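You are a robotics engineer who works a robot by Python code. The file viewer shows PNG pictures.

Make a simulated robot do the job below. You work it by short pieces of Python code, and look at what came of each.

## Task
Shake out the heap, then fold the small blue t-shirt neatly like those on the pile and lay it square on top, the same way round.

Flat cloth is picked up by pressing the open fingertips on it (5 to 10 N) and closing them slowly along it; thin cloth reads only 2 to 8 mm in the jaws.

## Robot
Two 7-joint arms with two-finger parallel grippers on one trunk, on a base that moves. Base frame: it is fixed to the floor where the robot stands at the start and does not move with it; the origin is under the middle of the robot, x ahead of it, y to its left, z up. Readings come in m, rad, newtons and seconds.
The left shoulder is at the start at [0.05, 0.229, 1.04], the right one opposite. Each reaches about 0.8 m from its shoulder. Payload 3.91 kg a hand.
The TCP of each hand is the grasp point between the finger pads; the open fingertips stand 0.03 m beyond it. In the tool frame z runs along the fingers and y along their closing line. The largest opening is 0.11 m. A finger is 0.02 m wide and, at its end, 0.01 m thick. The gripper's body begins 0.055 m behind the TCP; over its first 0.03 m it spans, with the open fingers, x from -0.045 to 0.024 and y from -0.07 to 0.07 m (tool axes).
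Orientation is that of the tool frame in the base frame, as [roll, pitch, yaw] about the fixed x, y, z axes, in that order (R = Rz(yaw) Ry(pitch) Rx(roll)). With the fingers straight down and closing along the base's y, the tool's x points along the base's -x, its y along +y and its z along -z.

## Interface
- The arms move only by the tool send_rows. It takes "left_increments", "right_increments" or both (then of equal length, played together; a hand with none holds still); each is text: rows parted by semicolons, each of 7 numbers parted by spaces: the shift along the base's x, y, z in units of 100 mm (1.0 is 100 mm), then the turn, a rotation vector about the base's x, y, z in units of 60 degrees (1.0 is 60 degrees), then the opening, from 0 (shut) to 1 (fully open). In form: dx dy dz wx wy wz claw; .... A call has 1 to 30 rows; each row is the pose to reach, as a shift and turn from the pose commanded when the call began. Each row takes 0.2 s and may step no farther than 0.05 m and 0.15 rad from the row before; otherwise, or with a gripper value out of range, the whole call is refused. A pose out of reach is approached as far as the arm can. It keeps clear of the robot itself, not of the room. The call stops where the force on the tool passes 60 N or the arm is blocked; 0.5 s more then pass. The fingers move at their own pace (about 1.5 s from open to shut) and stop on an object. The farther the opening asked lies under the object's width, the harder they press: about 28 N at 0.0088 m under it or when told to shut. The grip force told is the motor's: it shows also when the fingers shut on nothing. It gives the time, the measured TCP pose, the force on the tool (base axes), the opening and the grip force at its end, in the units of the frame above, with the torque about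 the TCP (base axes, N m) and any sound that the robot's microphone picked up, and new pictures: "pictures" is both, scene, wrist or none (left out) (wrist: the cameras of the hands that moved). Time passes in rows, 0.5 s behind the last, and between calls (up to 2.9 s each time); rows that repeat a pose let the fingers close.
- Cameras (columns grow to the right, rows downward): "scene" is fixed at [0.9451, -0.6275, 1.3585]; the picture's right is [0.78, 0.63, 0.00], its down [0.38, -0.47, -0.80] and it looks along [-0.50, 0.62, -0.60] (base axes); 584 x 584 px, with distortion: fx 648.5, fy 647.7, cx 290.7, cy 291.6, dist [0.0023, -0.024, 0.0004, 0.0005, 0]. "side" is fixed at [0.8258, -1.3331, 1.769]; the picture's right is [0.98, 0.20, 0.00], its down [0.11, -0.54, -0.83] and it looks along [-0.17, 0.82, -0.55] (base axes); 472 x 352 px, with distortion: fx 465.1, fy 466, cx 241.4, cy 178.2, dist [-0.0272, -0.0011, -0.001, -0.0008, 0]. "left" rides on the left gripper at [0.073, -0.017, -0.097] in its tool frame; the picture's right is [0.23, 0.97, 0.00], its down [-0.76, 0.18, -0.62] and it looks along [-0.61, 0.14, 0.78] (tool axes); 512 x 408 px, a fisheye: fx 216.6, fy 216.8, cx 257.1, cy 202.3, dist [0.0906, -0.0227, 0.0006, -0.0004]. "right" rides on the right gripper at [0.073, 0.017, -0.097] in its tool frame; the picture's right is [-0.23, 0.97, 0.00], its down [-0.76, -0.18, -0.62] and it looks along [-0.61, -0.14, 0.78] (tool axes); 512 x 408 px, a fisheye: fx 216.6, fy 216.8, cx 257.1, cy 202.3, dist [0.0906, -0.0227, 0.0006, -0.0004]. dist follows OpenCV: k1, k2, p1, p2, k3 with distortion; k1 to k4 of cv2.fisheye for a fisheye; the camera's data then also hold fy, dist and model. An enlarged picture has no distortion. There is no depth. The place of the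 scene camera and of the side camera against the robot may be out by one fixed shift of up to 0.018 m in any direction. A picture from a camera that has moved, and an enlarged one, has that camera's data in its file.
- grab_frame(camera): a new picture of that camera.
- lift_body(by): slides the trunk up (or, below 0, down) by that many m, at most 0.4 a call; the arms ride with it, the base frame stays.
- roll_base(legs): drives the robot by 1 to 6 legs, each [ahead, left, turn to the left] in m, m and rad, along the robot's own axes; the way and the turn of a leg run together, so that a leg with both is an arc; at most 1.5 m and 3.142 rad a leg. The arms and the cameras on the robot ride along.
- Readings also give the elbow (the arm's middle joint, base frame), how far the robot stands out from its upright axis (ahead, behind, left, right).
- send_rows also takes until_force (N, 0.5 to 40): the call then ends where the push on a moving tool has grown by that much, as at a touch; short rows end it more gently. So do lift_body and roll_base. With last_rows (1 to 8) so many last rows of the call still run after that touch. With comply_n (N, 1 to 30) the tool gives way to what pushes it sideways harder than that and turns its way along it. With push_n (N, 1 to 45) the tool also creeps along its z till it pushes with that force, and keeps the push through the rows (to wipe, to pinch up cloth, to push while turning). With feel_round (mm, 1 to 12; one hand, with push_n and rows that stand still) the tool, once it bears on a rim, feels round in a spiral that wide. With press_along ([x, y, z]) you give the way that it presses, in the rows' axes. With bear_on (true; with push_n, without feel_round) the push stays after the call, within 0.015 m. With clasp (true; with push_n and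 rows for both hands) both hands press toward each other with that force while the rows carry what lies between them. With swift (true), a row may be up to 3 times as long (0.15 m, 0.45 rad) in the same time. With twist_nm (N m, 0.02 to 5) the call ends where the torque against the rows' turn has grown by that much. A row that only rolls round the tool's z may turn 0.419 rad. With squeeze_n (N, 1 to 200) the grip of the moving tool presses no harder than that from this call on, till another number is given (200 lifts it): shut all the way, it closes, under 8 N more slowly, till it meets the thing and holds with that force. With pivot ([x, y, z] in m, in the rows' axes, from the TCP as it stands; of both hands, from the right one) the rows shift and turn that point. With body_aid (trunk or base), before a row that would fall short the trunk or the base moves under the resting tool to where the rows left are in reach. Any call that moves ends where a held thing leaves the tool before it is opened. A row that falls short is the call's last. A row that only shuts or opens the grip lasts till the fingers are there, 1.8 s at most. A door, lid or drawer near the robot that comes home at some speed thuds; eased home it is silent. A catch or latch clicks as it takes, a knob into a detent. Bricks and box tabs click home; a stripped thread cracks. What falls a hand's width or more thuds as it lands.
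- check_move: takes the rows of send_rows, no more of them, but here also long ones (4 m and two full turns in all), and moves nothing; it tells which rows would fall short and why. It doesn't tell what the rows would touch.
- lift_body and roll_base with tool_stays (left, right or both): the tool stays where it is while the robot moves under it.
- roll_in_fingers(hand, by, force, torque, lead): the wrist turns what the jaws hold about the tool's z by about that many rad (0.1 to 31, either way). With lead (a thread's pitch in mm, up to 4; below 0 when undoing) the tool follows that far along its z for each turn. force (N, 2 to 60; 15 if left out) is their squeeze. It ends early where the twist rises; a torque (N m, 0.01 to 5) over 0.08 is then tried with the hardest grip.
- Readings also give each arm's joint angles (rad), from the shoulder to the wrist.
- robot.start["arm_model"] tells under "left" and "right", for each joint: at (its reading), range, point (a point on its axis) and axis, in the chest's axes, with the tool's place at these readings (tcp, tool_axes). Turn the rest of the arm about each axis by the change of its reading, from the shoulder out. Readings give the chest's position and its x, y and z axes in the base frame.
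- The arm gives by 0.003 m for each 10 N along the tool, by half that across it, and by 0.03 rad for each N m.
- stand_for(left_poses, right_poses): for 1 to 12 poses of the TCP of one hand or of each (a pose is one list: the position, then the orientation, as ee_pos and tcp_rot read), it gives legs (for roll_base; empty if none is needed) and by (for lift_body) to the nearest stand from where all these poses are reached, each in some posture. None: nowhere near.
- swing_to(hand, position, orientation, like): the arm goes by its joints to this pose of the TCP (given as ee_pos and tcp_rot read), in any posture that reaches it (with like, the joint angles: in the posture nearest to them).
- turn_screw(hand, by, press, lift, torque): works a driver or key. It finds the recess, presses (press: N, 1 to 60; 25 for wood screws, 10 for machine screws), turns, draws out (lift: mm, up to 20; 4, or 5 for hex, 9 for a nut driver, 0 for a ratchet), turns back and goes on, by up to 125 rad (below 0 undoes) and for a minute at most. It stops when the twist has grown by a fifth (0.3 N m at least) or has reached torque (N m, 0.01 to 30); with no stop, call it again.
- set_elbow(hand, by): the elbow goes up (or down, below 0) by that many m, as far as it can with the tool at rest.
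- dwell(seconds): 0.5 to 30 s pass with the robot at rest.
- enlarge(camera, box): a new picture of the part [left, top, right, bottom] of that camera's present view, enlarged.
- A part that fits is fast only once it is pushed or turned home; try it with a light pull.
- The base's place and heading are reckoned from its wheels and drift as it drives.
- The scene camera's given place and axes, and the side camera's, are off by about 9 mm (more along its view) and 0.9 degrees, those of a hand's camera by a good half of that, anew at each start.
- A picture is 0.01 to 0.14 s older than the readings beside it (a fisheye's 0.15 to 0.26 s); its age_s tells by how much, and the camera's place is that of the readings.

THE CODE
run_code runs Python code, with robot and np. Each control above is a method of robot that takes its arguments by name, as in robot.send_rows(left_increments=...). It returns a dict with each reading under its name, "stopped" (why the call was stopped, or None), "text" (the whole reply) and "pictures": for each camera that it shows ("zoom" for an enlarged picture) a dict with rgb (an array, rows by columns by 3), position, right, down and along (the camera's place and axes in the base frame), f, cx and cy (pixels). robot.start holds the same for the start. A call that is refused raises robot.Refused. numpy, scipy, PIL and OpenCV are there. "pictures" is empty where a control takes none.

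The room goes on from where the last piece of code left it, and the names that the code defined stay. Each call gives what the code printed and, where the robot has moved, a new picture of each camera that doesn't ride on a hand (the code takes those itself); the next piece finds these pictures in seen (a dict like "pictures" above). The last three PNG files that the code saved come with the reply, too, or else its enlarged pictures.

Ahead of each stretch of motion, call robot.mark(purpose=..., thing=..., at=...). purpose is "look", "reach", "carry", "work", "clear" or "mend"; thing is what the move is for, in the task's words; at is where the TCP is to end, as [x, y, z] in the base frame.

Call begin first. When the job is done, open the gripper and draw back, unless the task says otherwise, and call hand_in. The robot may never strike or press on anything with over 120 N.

Request:
begin()

```text
The code runs in /workdir/runs/start0.
time: 0.0
left_ee_pos: [0.4808, 0.0879, 1.0925]
left_tcp_rot: [-3.14, -0.002, 3.138]
left_ft_force: [0.0, 0.0, 0.0]
left_wrist_torque: [0.0, 0.0, 0.0]
left_finger_gap: 0.11
left_grasp_force: 0.0
left_joint angles: [2.295, 0.312, -1.925, 1.274, -0.89, 1.689, -2.267]
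left_elbow: [0.28, 0.307, 1.2339]
right_ee_pos: [0.3473, -0.227, 1.0224]
right_tcp_rot: [-3.135, -0.006, -3.138]
right_ft_force: [0.0, 0.0, 0.0]
right_wrist_torque: [0.0, 0.0, 0.0]
right_finger_gap: 0.11
right_grasp_force: 0.0
right_joint angles: [2.32, 0.986, -1.836, 2.077, -1.042, 1.71, -2.075]
right_elbow: [0.1912, -0.4771, 1.164]
trunk travel left (down, up): [-0.26, 0.243]
robot x, y, heading: [-0.0021, -0.0003, 0.002]
stands out: [0.53, 0.3, 0.38, 0.54]
chest position: [-0.0001, 0.0001, 1.04]
chest axes: [[1.0, 0.0, 0.0], [0.0, 1.0, 0.0], [0.0, 0.0, 1.0]]
at 0 s; pictures: scene, side
```

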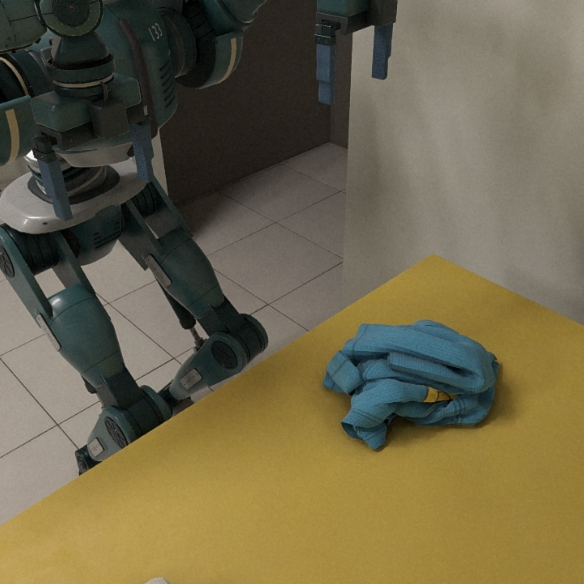

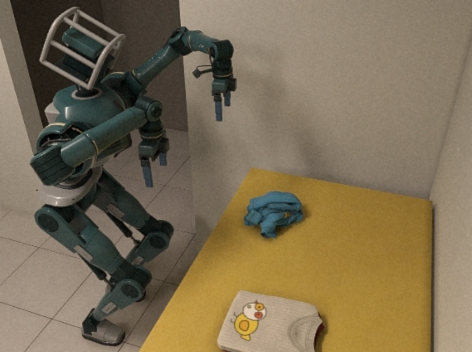

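```python
from PIL import Image
import cv2
print(robot.start.keys())
print(robot.start['arm_model'])
for k,p in robot.start['pictures'].items():
    print(k,{a:b for a,b in p.items() if a!='rgb'})
def save(p,name,s=1):
    im=Image.fromarray(p['rgb'] if isinstance(p,dict) else p)
    if s!=1: im=im.resize((int(im.width*s),int(im.height*s)),Image.LANCZOS)
    im.save(name)
L0=robot.grab_frame(camera='left'); R0=robot.grab_frame(camera='right')
print(L0.keys())
L0=L0['pictures']['left'];R0=R0['pictures']['right']
save(L0,'l.png',2);save(R0,'r.png',2)
z=robot.enlarge(camera='side',box=[200,260,350,352])
print({a:b for a,b in z['pictures']['zoom'].items() if a!='rgb'})
save(z['pictures']['zoom'],'z.png')
```

```text
dict_keys(['stopped', 'text', 'time', 'left_ee_pos', 'left_tcp_rot', 'left_ft_force', 'left_wrist_torque', 'left_finger_gap', 'left_grasp_force', 'left_joint angles', 'left_elbow', 'right_ee_pos', 'right_tcp_rot', 'right_ft_force', 'right_wrist_torque', 'right_finger_gap', 'right_grasp_force', 'right_joint angles', 'right_elbow', 'trunk travel left (down, up)', 'robot x, y, heading', 'stands out', 'chest position', 'chest axes', 'pictures', 'arm_model'])
{'left': {'at': [2.29528, 0.31276, -1.9244, 1.27479, -0.89012, 1.6893, -2.26666], 'range': [[-1.15192, 2.96706], [-0.40143, 2.56563], [-2.56563, 2.56563], [0.03491, 2.51327], [-2.86234, 2.86234], [-2.00713, 2.00713], [-3.00197, 3.00197]], 'point': [[0.05, 0.1646, 0.0], [0.05, 0.229, 0.0], [0.1163, 0.2576, 0.0586], [0.2798, 0.3065, 0.1941], [0.3517, 0.2443, 0.218], [0.481, 0.0884, 0.2423], [0.481, 0.0883, 0.1873]], 'axis': [[0.0, -1.0, 0.0], [-0.6627, 0.0, 0.7488], [-0.7125, -0.3077, -0.6306], [0.542, 0.3294, -0.7732], [-0.6341, 0.7641, -0.1189], [0.7697, 0.6384, -0.0023], [0.0014, 0.002, 1.0]], 'slides': [False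, False, False, False, False, False, False], 'tcp': [0.4808, 0.088, 0.0523], 'tool_axes': [[-1.0, 0.0034, 0.0014], [0.0034, 1.0, -0.002], [-0.0014, -0.002, -1.0]]}, 'right': {'at': [2.31919, 0.98681, -1.83661, 2.07624, -1.04126, 1.70972, -2.07589], 'range': [[-1.15192, 2.96706], [-0.40143, 2.56563], [-2.56563, 2.56563], [0.03491, 2.51327], [-2.86234, 2.86234], [-2.00713, 2.00713], [-3.00197, 3.00197]], 'point': [[0.05, -0.1646, 0.0], [0.05, -0.229, 0.0], [0.0876, -0.3066, 0.0349], [0.1906, -0.477, 0.1234], [0.2509, -0.403, 0.1458], [0.3482, -0.2256, 0.1722], [0.3479, -0.226, 0.1172]], 'axis': [[0.0, -1.0, 0.0], [0.6805, 0.0, -0.7328], [0.404, -0.8343, 0.3752], [-0.496, 0.1448, 0.8562], [0.4769, 0.8694, 0.1292], [-0.8768, 0.4808, 0.0008], [-0.0052, -0.0078, -1.0]], 'slides': [False, False, False, False, False, False, False], 'tcp': [0.3472, -0.2271, -0.0178], 'tool_axes': [[-1.0, -0.0035, 0.0052], [-0.0036, 1.0, -0.0078], [-0.0052, -0.0078, -1.0]]}}
scene {'position': array([ 0.9451, -0.6275,  1.3585]), 'right': array([0.7803, 0.6254, 0.    ]), 'down': array([ 0.3779, -0.4715, -0.7968]), 'along': array([-0.4983,  0.6217, -0.6042]), 'f': 648.5, 'cx': 290.7, 'cy': 291.6, 'fy': 647.7, 'dist': array([ 0.0023, -0.024 ,  0.0004,  0.0005,  0.    ]), 'model': 'radial', 'age_s': 0.031}
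right {'position': array([ 0.2756, -0.2091,  1.1201]), 'right': array([ 0.2242,  0.9745, -0.0092]), 'down': array([ 0.7663, -0.1705,  0.6195]), 'along': array([ 0.6022, -0.1459, -0.7849]), 'f': 216.6, 'cx': 257.1, 'cy': 202.3, 'fy': 216.8, 'dist': array([ 0.0906, -0.0227,  0.0006, -0.0004]), 'model': 'fisheye', 'age_s': 0.202}
left {'position': array([0.4073, 0.0714, 1.1901]), 'right': array([-0.2237,  0.9746, -0.0013]), 'down': array([0.764 , 0.1761, 0.6208]), 'along': array([ 0.6053,  0.1378, -0.784 ]), 'f': 216.6, 'cx': 257.1, 'cy': 202.3, 'fy': 216.8, 'dist': array([ 0.0906, -0.0227,  0.0006, -0.0004]), 'model': 'fisheye', 'age_s': 0.189}
side {'position': array([ 0.8258, -1.3331,  1.769 ]), 'right': array([0.9795, 0.2016, 0.    ]), 'down': array([ 0.1117, -0.5429, -0.8323]), 'along': array([-0.1678,  0.8152, -0.5543]), 'f': 465.1, 'cx': 241.4, 'cy': 178.2, 'fy': 466.0, 'dist': array([-0.0272, -0.0011, -0.001 , -0.0008,  0.    ]), 'model': 'radial', 'age_s': 0.052}
dict_keys(['stopped', 'text', 'taken', 'pictures'])
{'position': array([ 0.8258, -1.3331,  1.769 ]), 'right': array([0.9795, 0.2016, 0.    ]), 'down': array([ 0.1117, -0.5429, -0.8323]), 'along': array([-0.1678,  0.8152, -0.5543]), 'f': 1454.7, 'cx': 129.9, 'cy': -221.1, 'age_s': 0.052}
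at 0 s; pictures: l.png, r.png, z.png
```

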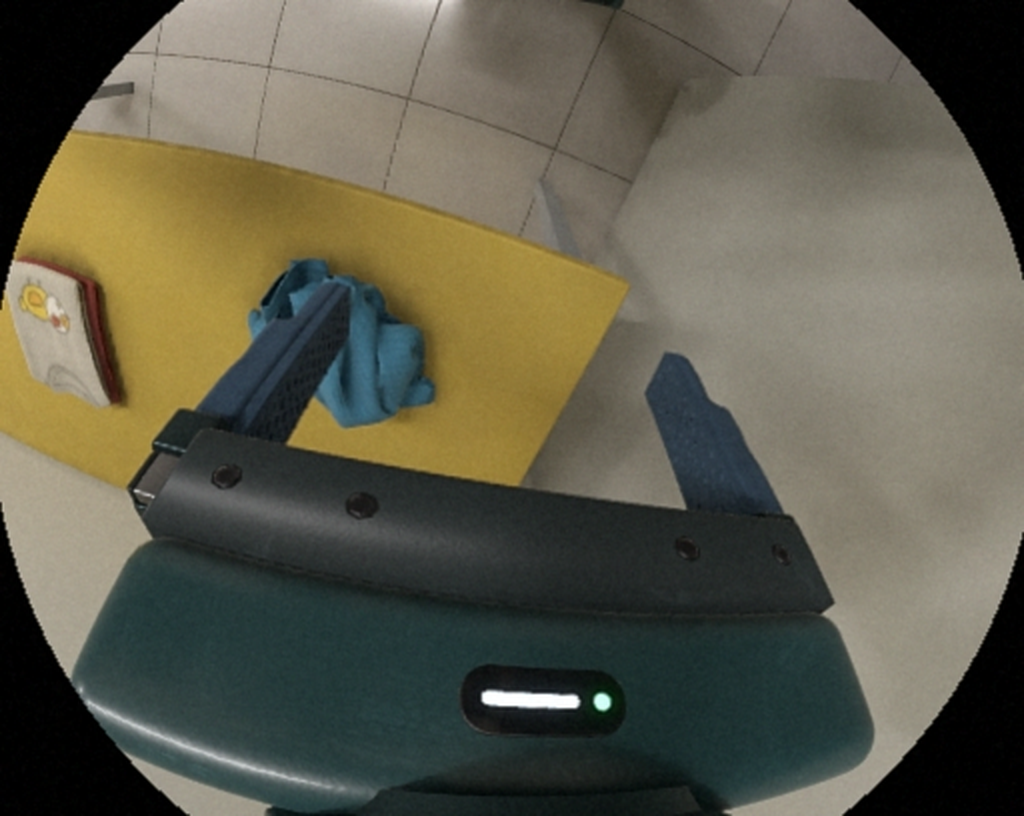

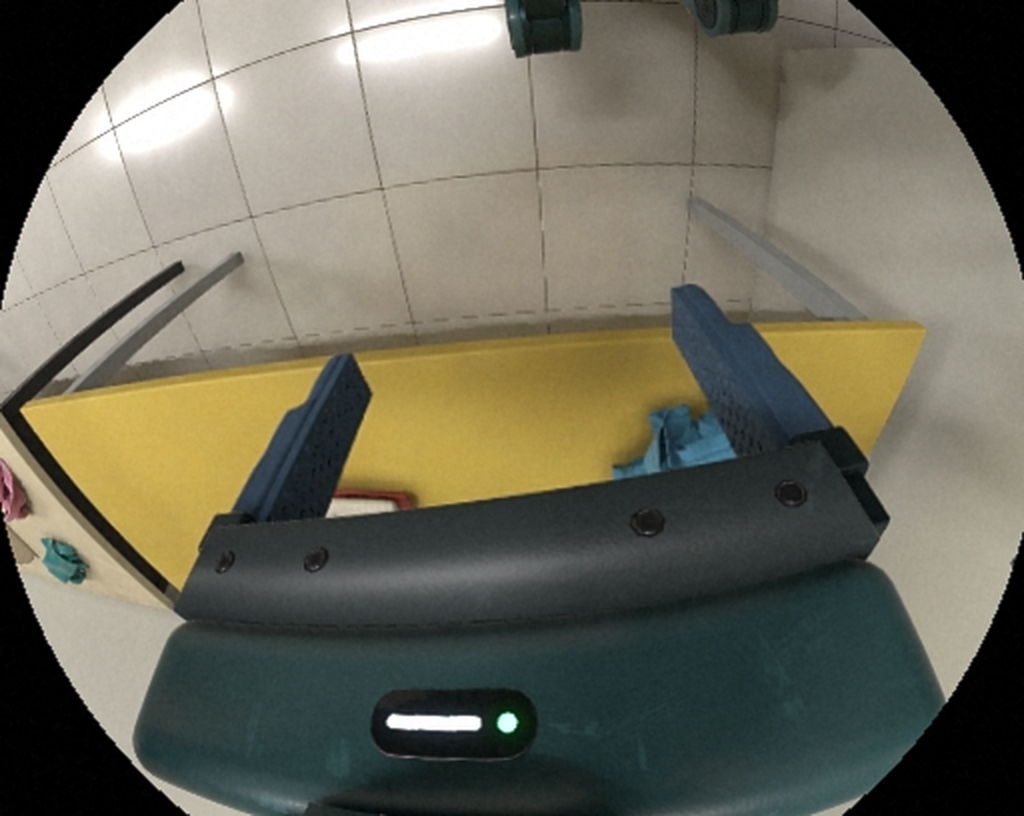

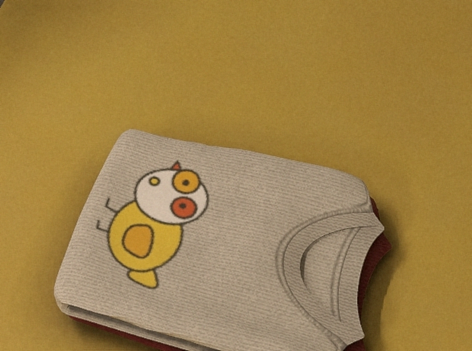

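```python
def ray(p,u,v):
    fx=p['f'];fy=p.get('fy',fx)
    K=np.array([[fx,0,p['cx']],[0,fy,p['cy']],[0,0,1.]])
    pt=np.array([[[u,v]]],float)
    m=p.get('model')
    if m=='fisheye': n=cv2.fisheye.undistortPoints(pt,K,np.array(p['dist'],float))[0,0]
    elif m: n=cv2.undistortPoints(pt,K,np.array(p['dist'],float))[0,0]
    else: n=[(u-p['cx'])/fx,(v-p['cy'])/fy]
    d=n[0]*np.array(p['right'])+n[1]*np.array(p['down'])+np.array(p['along'])
    return np.array(p['position'],float),d/np.linalg.norm(d)
def onz(p,u,v,z):
    o,d=ray(p,u,v); return o+d*(z-o[2])/d[2]
def tri(*obs):
    A=np.zeros((3,3));b=np.zeros(3);rs=[]
    for p,u,v in obs:
        o,d=ray(p,u,v);M=np.eye(3)-np.outer(d,d);A+=M;b+=M@o;rs.append((o,M))
    x=np.linalg.solve(A,b)
    return x.round(4),[round(float(np.linalg.norm(M@(x-o))),4) for o,M in rs]
def proj(p,X):
    X=np.asarray(X,float).reshape(-1,3)-np.array(p['position'])
    x=X@np.array(p['right']);y=X@np.array(p['down']);z=X@np.array(p['along'])
    fx=p['f'];fy=p.get('fy',fx);m=p.get('model')
    if m=='fisheye':
        r=np.hypot(x,y);th=np.arctan2(r,z);k=p['dist']
        td=th*(1+k[0]*th**2+k[1]*th**4+k[2]*th**6+k[3]*th**8)
        a=x/(r+1e-12)*td;b=y/(r+1e-12)*td
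    else:
        a=x/z;b=y/z
        if m:
            k1,k2,p1,p2,k3=p['dist'];r2=a*a+b*b;s=1+k1*r2+k2*r2**2+k3*r2**3
            a,b=a*s+2*p1*a*b+p2*(r2+2*a*a),b*s+p1*(r2+2*b*b)+2*p2*a*b
    return np.stack([fx*a+p['cx'],fy*b+p['cy']],1)
S0=robot.start['pictures']['scene'];D0=robot.start['pictures']['side']
print(tri((S0,435,254),(D0,253,168)))
print(tri((S0,435,254),(D0,253,168),(L0,314,143),(R0,462,161.5)))
print(tri((L0,314,143),(R0,462,161.5)))
z=robot.enlarge(camera='scene',box=[310,290,520,470]);save(z['pictures']['zoom'],'z1.png',1.5)
z=robot.enlarge(camera='side',box=[230,175,320,250]);save(z['pictures']['zoom'],'z2.png',1.5)
z=robot.enlarge(camera='left',box=[0,110,100,220]);save(z['pictures']['zoom'],'z3.png',1.5)
```

```text
(array([0.5423, 0.2885, 0.7173]), [0.006, 0.006])
(array([0.5556, 0.2394, 0.7462]), [0.008, 0.0102, 0.0056, 0.0065])
(array([0.556 , 0.2383, 0.7412]), [0.0047, 0.0047])
at 0 s; pictures: z1.png, z2.png, z3.png
```

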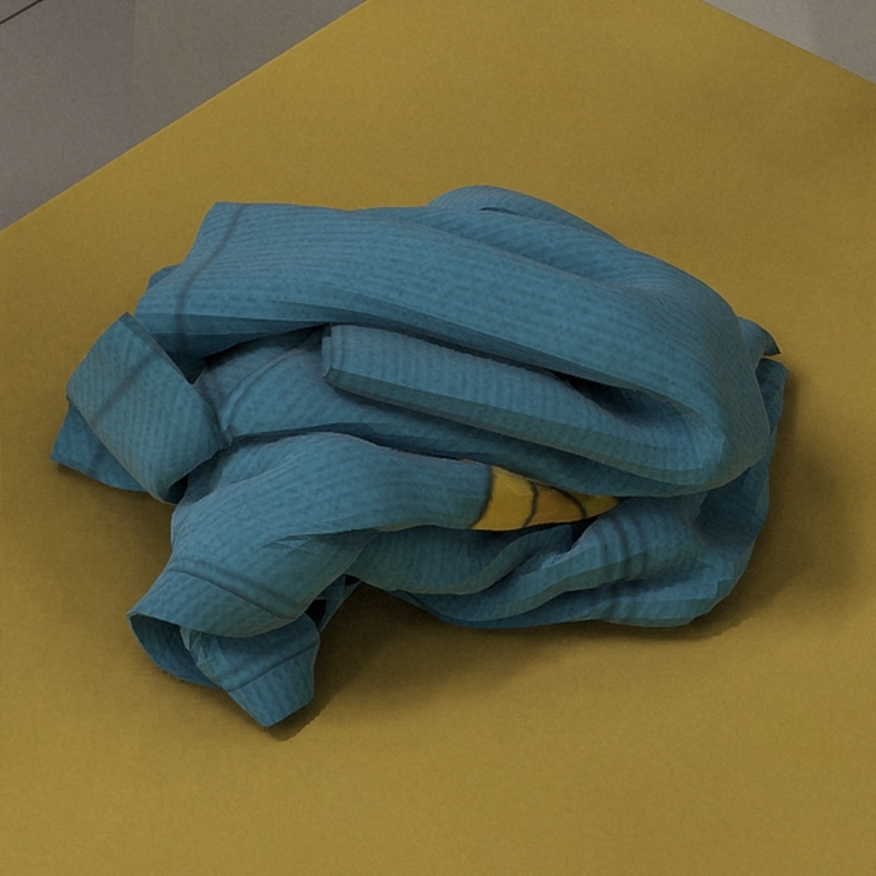

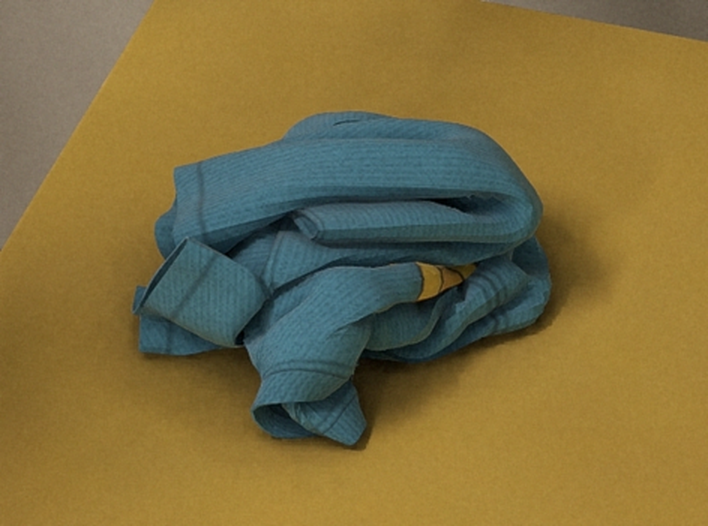

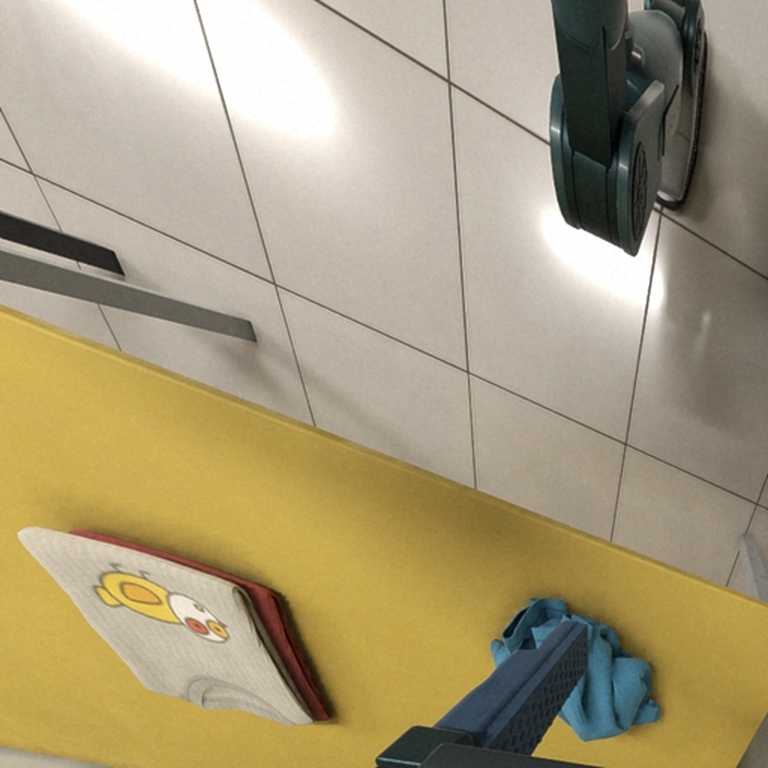

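```python
TZ=0.745
from PIL import ImageDraw
def top(p,z,x0=0.4,x1=1.3,y0=-0.9,y1=0.35,res=0.00125,grid=0.1):
    # up = +x, left = +y
    xs=np.arange(x1,x0,-res);ys=np.arange(y1,y0,-res)
    X,Y=np.meshgrid(xs,ys,indexing='ij')
    uv=proj(p,np.stack([X,Y,np.full_like(X,z)],-1)).reshape(len(xs),len(ys),2).astype(np.float32)
    im=cv2.remap(p['rgb'],uv[...,0],uv[...,1],cv2.INTER_CUBIC)
    im=Image.fromarray(im);d=ImageDraw.Draw(im,'RGBA')
    if grid:
        for x in np.arange(np.ceil(x0/grid)*grid,x1,grid):
            r=(x1-x)/res;d.line([(0,r),(im.width,r)],fill=(255,255,255,70));d.text((2,r),f'{x:.2f}',fill=(255,255,255,255))
        for y in np.arange(np.ceil(y0/grid)*grid,y1,grid):
            c=(y1-y)/res;d.line([(c,0),(c,im.height)],fill=(255,255,255,70));d.text((c+2,2),f'{y:.2f}',fill=(255,255,255,255))
    return np.array(im)
save(top(D0,TZ),'t1.png');save(top(L0,TZ),'t2.png');save(top(S0,TZ),'t3.png')
```

```text
at 0 s; pictures: t1.png, t2.png, t3.png
```

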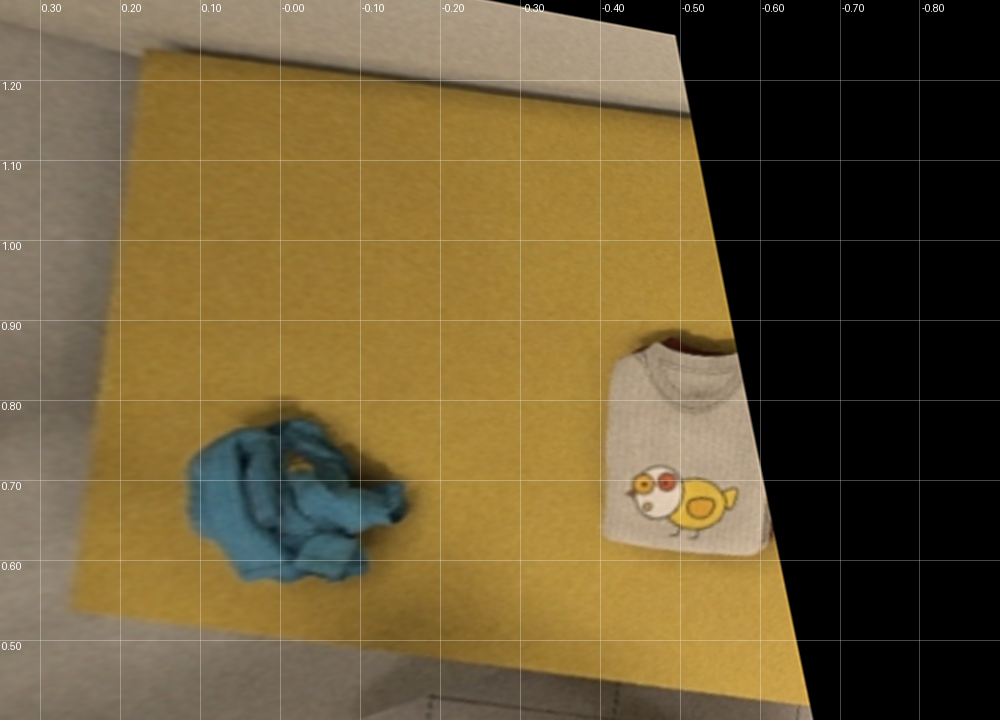

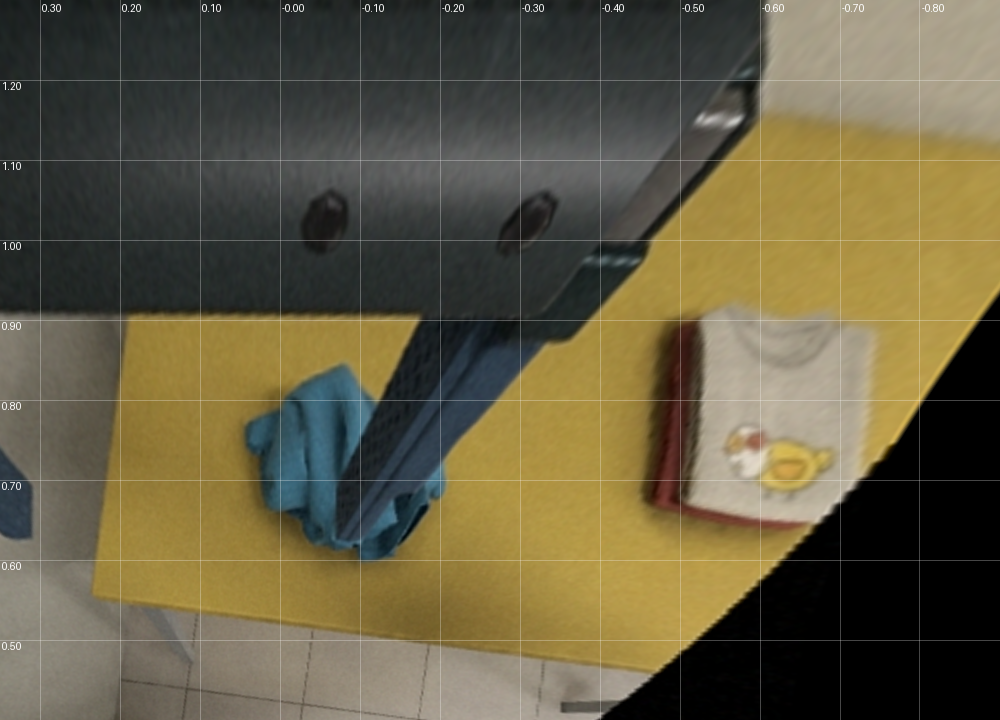

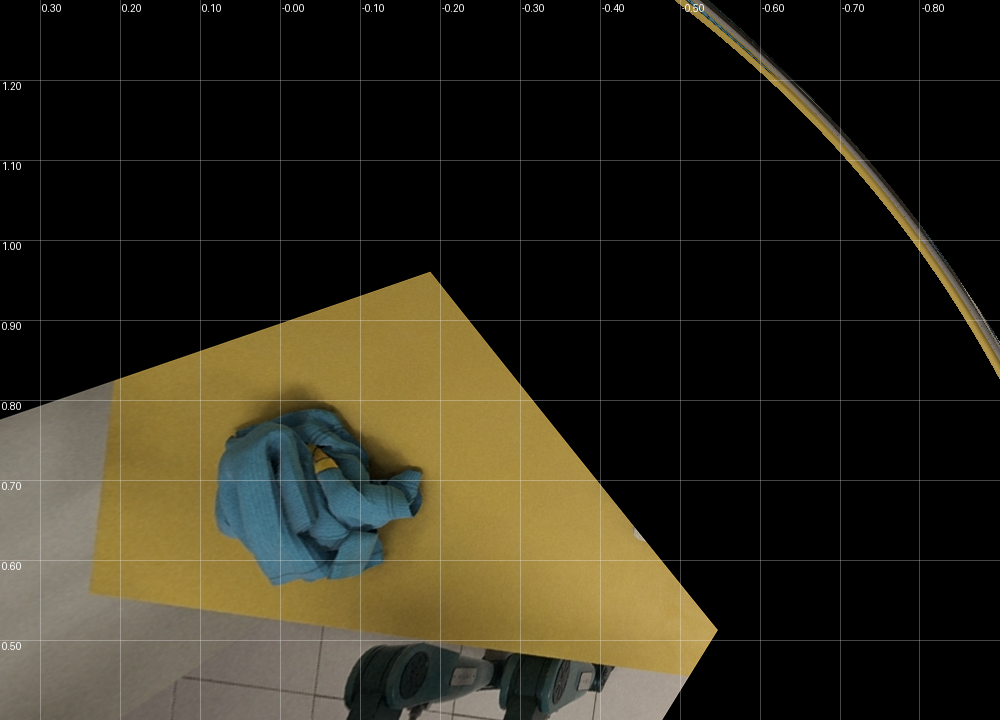

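```python
print('wall floor corner',tri((L0,345,39),(R0,391,25)), onz(L0,345,39,0),onz(R0,391,25,0))
print('wall floor line', onz(L0,307,112,0), onz(R0,383,150,0), onz(R0,386,90,0))
print('leg',onz(L0,271,90,0),onz(R0,346,100,0), onz(R0,119,128,0))
print('tbl corners',onz(R0,462,161.5,TZ),onz(R0,12,203,TZ),onz(L0,314,143,TZ))
for uv in [(0,524),(150,432),(300,338),(435,254)]: print(onz(S0,*uv,TZ))
for uv in [(36,65),(130,81),(200,99),(260,120),(314,143)]: print('L',onz(L0,*uv,TZ))
for uv in [(12,203),(100,189),(250,172),(400,163),(462,161.5)]: print('R',onz(R0,*uv,TZ))
zs=robot.enlarge(camera='left',box=[0,120,75,210])['pictures']['zoom'];save(zs,'z1.png',1.5)
print({a:b for a,b in zs.items() if a!='rgb'})
z=robot.enlarge(camera='right',box=[290,185,390,255])['pictures']['zoom'];save(z,'z2.png',1.5)
z=robot.enlarge(camera='left',box=[115,120,225,220])['pictures']['zoom'];save(z,'z3.png',1.5)
```

```text
wall floor corner (array([ 0.2083,  0.4949, -0.0605]), [0.0032, 0.0032]) [0.21503974 0.47582129 0.        ] [0.21445496 0.45718655 0.        ]
wall floor line [6.47250534e-01 4.06528984e-01 2.22044605e-16] [0.90941966 0.41088983 0.        ] [0.54991798 0.41251634 0.        ]
leg [0.58131727 0.18418985 0.        ] [0.58021016 0.18069647 0.        ] [ 0.42140956 -1.08097019  0.        ]
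tbl corners [0.54853902 0.23491412 0.745     ] [ 0.37894332 -1.12249846  0.745     ] [0.55916967 0.23514243 0.745     ]
[ 0.45385653 -0.50954916  0.745     ]
[ 0.48255769 -0.32443255  0.745     ]
[ 0.51829265 -0.07373065  0.745     ]
[0.56390289 0.23917698 0.745     ]
L [ 0.46009285 -0.4629407   0.745     ]
L [ 0.49892978 -0.17728753  0.745     ]
L [ 0.51851022 -0.02159339  0.745     ]
L [0.53776954 0.10689467 0.745     ]
L [0.55916967 0.23514243 0.745     ]
R [ 0.37894332 -1.12249846  0.745     ]
R [ 0.4397492  -0.64420721  0.745     ]
R [ 0.48525644 -0.27539778  0.745     ]
R [0.52545875 0.04377809 0.745     ]
R [0.54853902 0.23491412 0.745     ]
{'position': array([0.4073, 0.0714, 1.1901]), 'right': array([-0.2237,  0.9746, -0.0013]), 'down': array([0.764 , 0.1761, 0.6208]), 'along': array([ 0.6053,  0.1378, -0.784 ]), 'f': 232.3, 'cx': 498.1, 'cy': 498.1, 'age_s': 0.189}
at 0 s; pictures: z1.png, z2.png, z3.png
```

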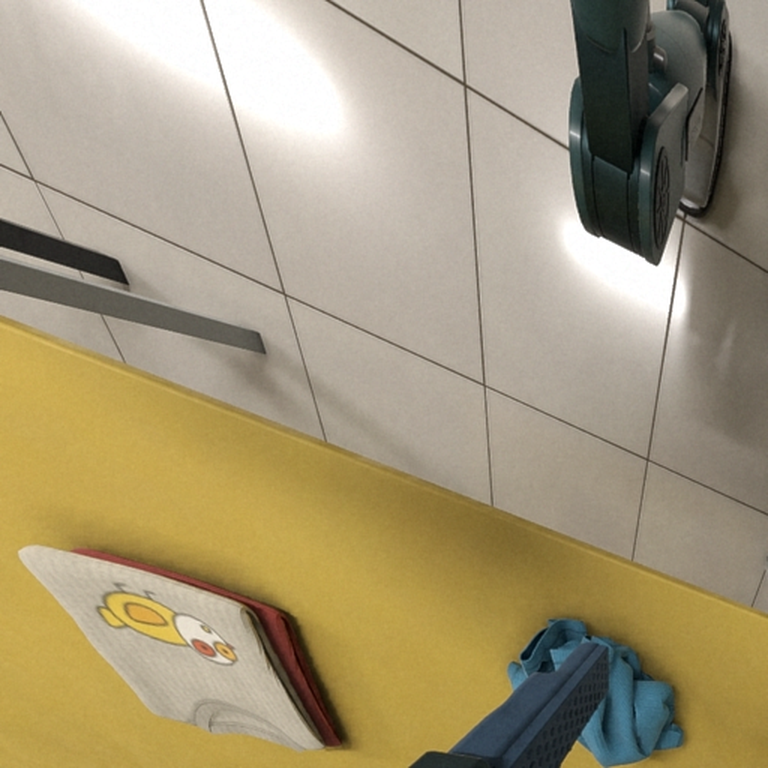

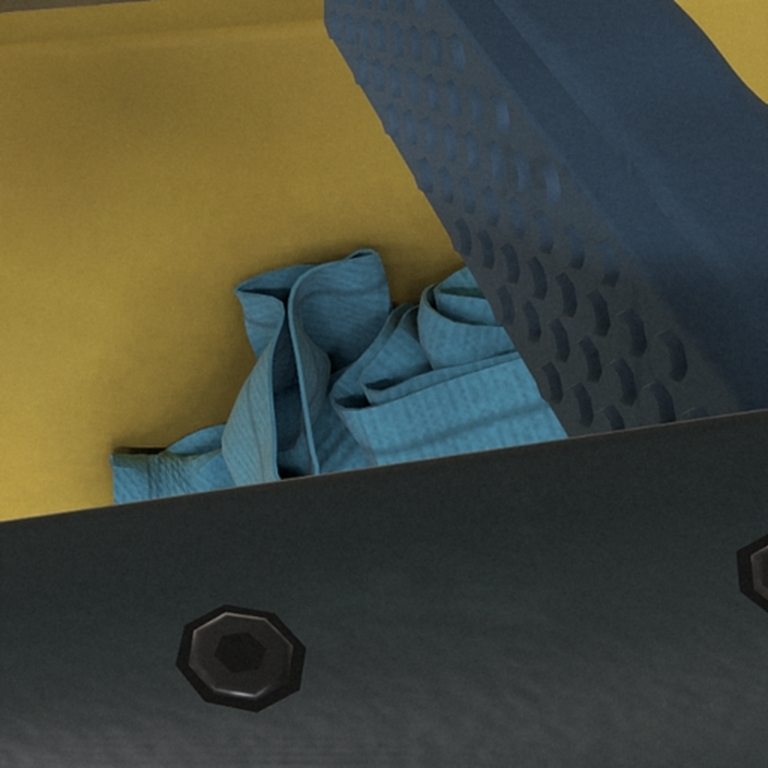

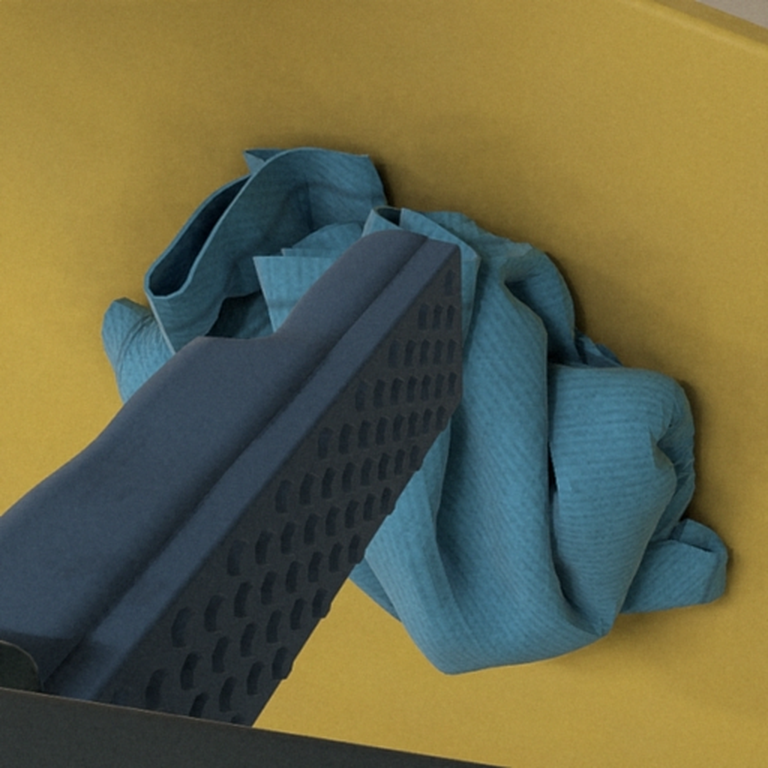

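```python
def zoom(cam,box,name,s=1.5,gain=1.0):
    z=robot.enlarge(camera=cam,box=[int(b) for b in box])['pictures']['zoom']
    a=z['rgb']
    if gain!=1: a=np.clip(a.astype(float)*gain,0,255).astype(np.uint8)
    save(a,name,s); return z
Za=zoom('scene',[315,310,415,410],'z1.png',1.7,1.6)
Zb=zoom('scene',[325,365,425,465],'z2.png',1.7,1.6)
Zc=zoom('scene',[405,330,510,435],'z3.png',1.7,1.6)
```

```text
at 0 s; pictures: z1.png, z2.png, z3.png
```

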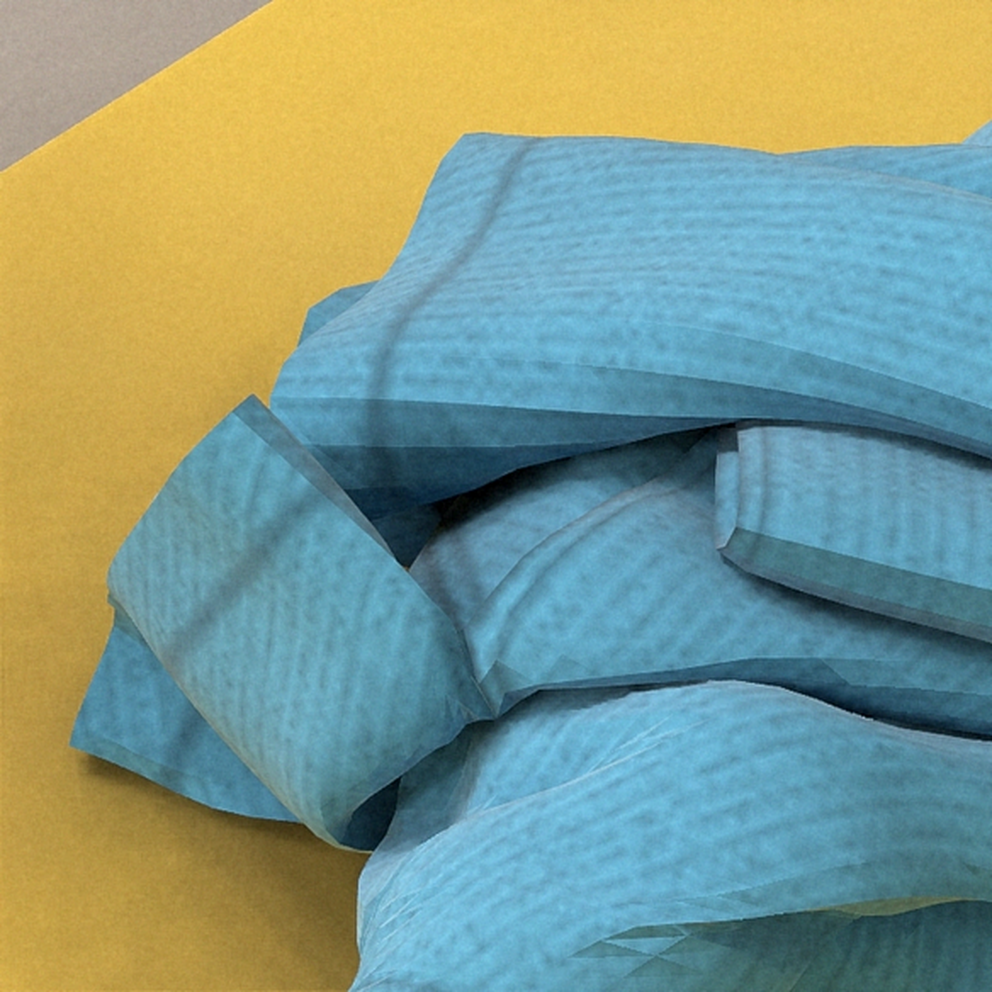

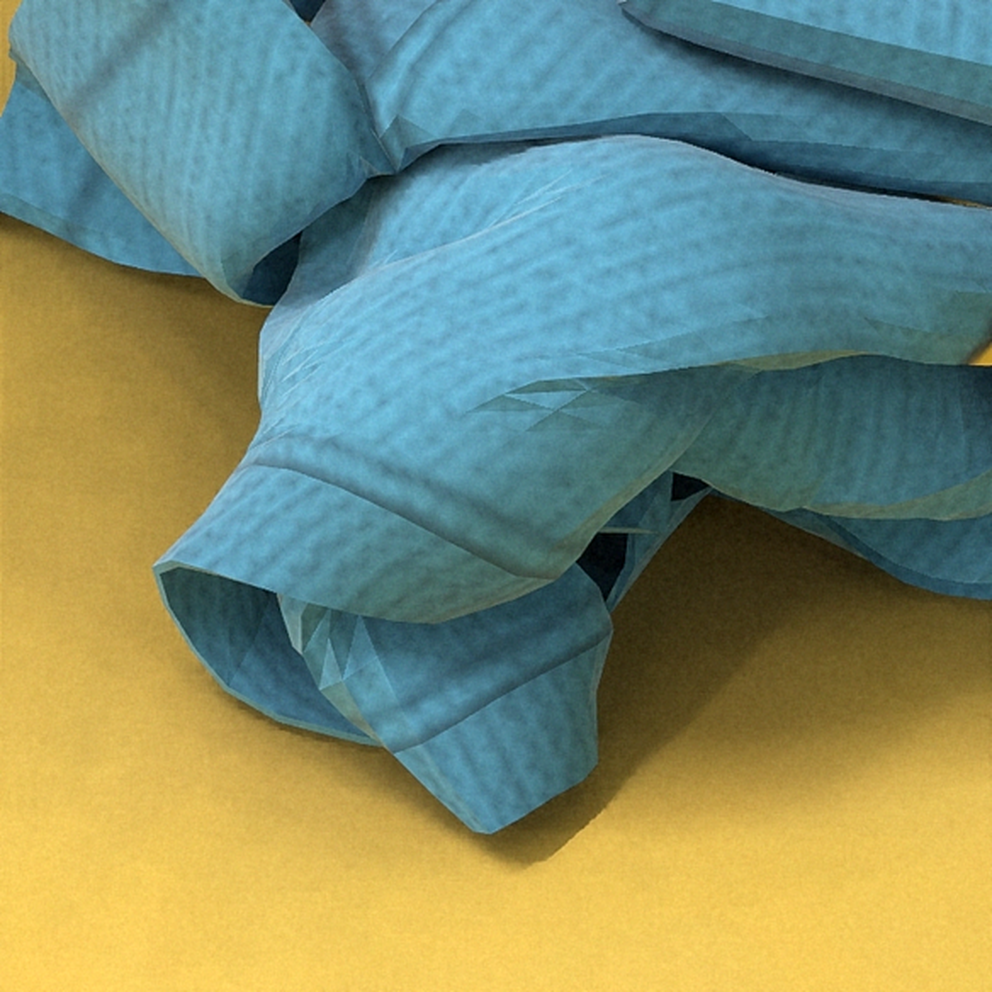

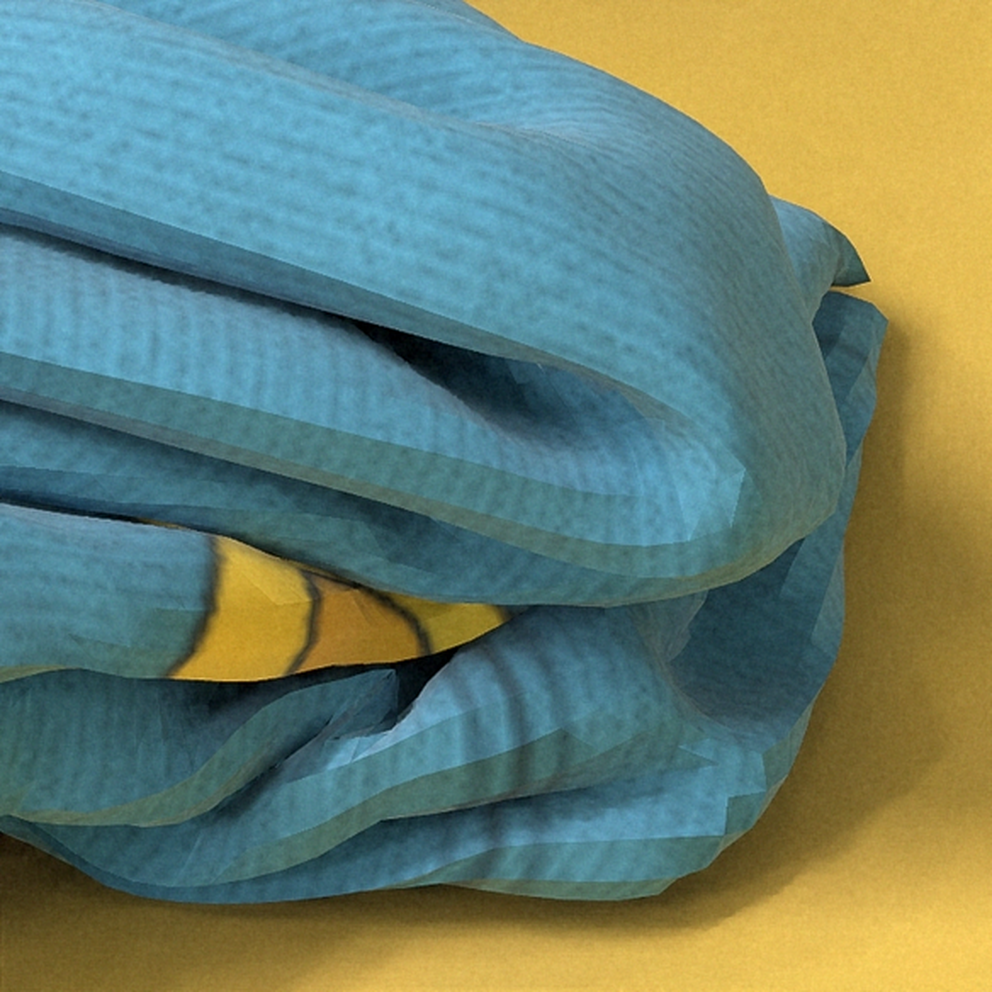

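```python
def drawgrid(p,y,name,s=2):
    im=Image.fromarray(p['rgb']).resize((p['rgb'].shape[1]*s,p['rgb'].shape[0]*s),Image.LANCZOS);d=ImageDraw.Draw(im,'RGBA')
    for x in np.arange(-0.1,0.45,0.1):
        uv=proj(p,[[x,y,z] for z in np.linspace(0.2,1.2,11)])*s
        d.line([tuple(a) for a in uv],fill=(255,255,0,150));d.text(tuple(uv[0]),f'{x:.1f}')
    for z in np.arange(0.2,1.25,0.1):
        uv=proj(p,[[x,y,z] for x in np.linspace(-.1,.4,6)])*s
        d.line([tuple(a) for a in uv],fill=(255,255,0,150));d.text(tuple(uv[-1]),f'{z:.1f}')
    im.save(name)
drawgrid(D0,0,'a.png',3);drawgrid(S0,0,'b.png',2)
```

```text
at 0 s; pictures: a.png, b.png
```

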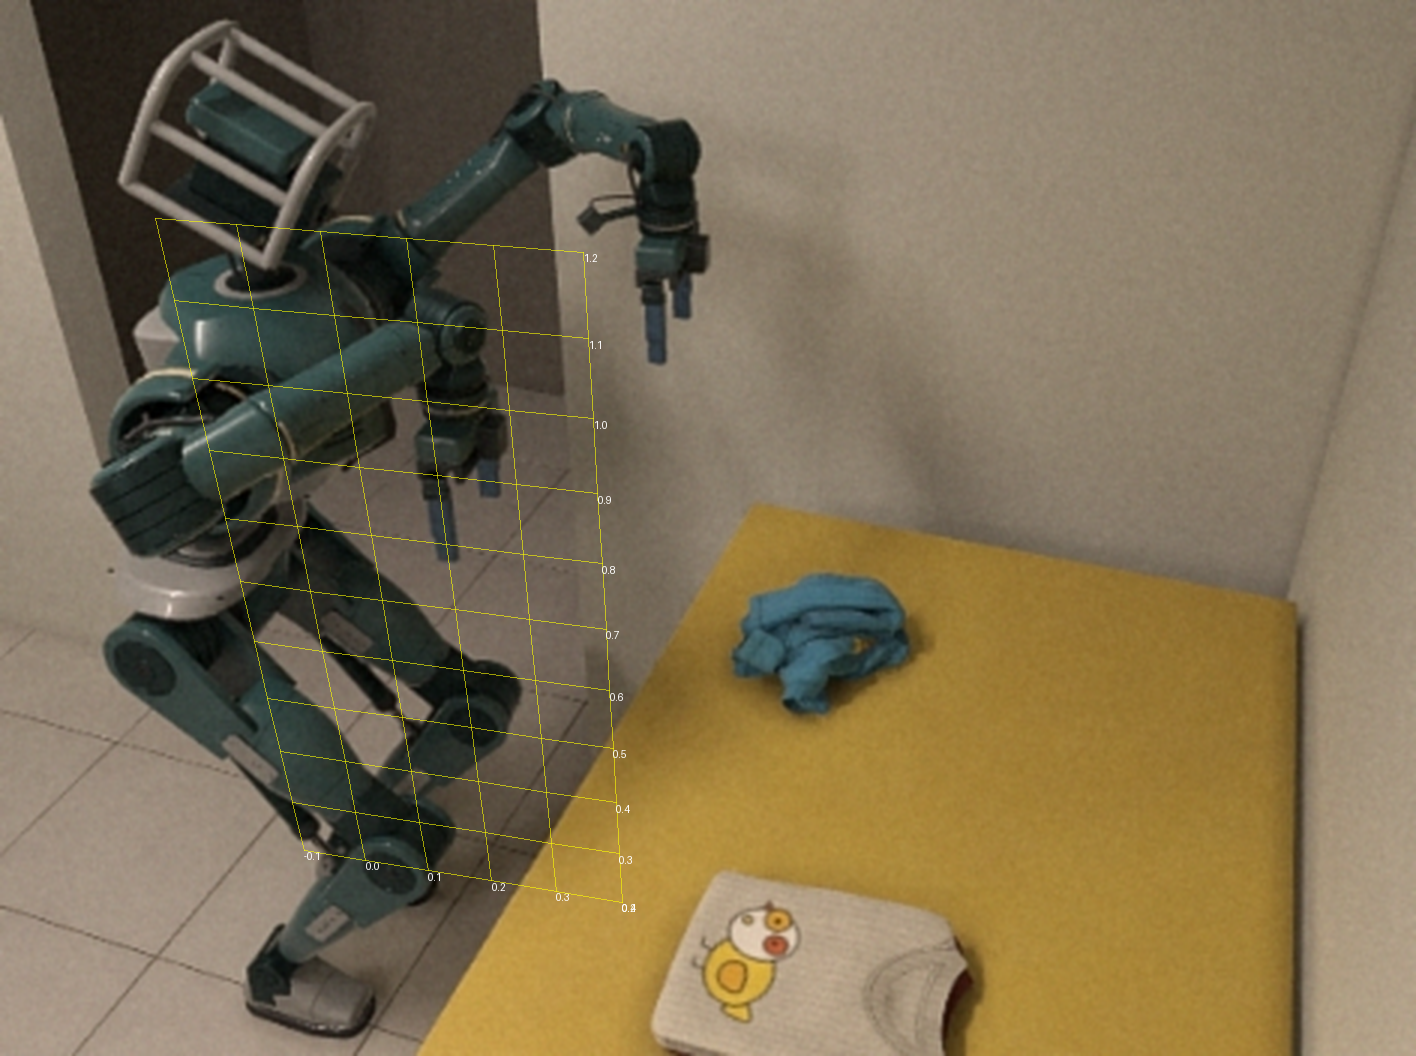

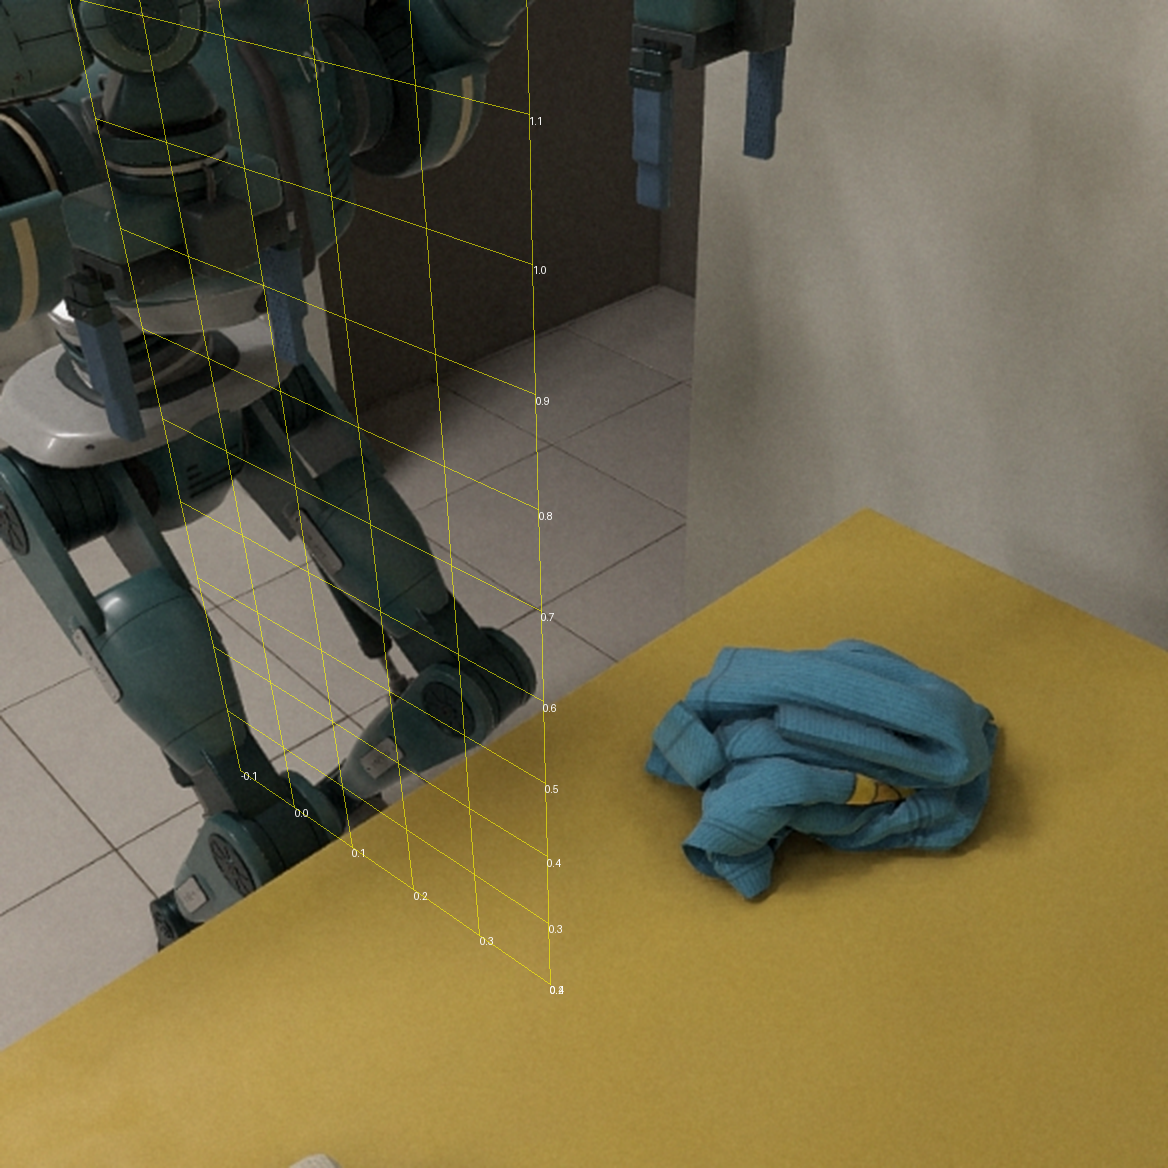

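```python
robot.mark(purpose='reach',thing='small blue t-shirt (heap)',at=[0.76,-0.063,1.09])
r=robot.roll_base(legs=[[0.279,-0.073,-0.1277]])
print(r['text'])
def grab(c): return robot.grab_frame(camera=c)['pictures'][c]
L1=grab('left');R1=grab('right')
save(L1,'l.png',2);save(R1,'r.png',2)
```

```text
time: 2.2
left_ee_pos: [0.7619, -0.0619, 1.0924]
left_tcp_rot: [-3.14, -0.002, 3.009]
left_ft_force: [-0.2, -0.1, -0.1]
left_wrist_torque: [0.01, -0.03, 0.0]
left_finger_gap: 0.11
left_grasp_force: 0.1
left_joint angles: [2.295, 0.312, -1.925, 1.276, -0.89, 1.689, -2.267]
left_elbow: [0.591, 0.1809, 1.234]
right_ee_pos: [0.5888, -0.3571, 1.0224]
right_tcp_rot: [-3.135, -0.005, 3.016]
right_ft_force: [0.1, -0.2, 0.2]
right_wrist_torque: [0.02, 0.0, 0.0]
right_finger_gap: 0.11
right_grasp_force: 0.0
right_joint angles: [2.32, 0.986, -1.836, 2.077, -1.042, 1.71, -2.075]
right_elbow: [0.4011, -0.5849, 1.164]
trunk travel left (down, up): [-0.26, 0.243]
robot x, y, heading: [0.2703, -0.0875, -0.131]
stands out: [0.53, 0.3, 0.38, 0.54]
chest position: [0.2737, -0.0873, 1.0402]
chest axes: [[0.9917, -0.1288, -0.0002], [0.1288, 0.9917, 0.0001], [0.0002, -0.0001, 1.0]]
at 2 s; pictures: scene, side, l.png, r.png
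```

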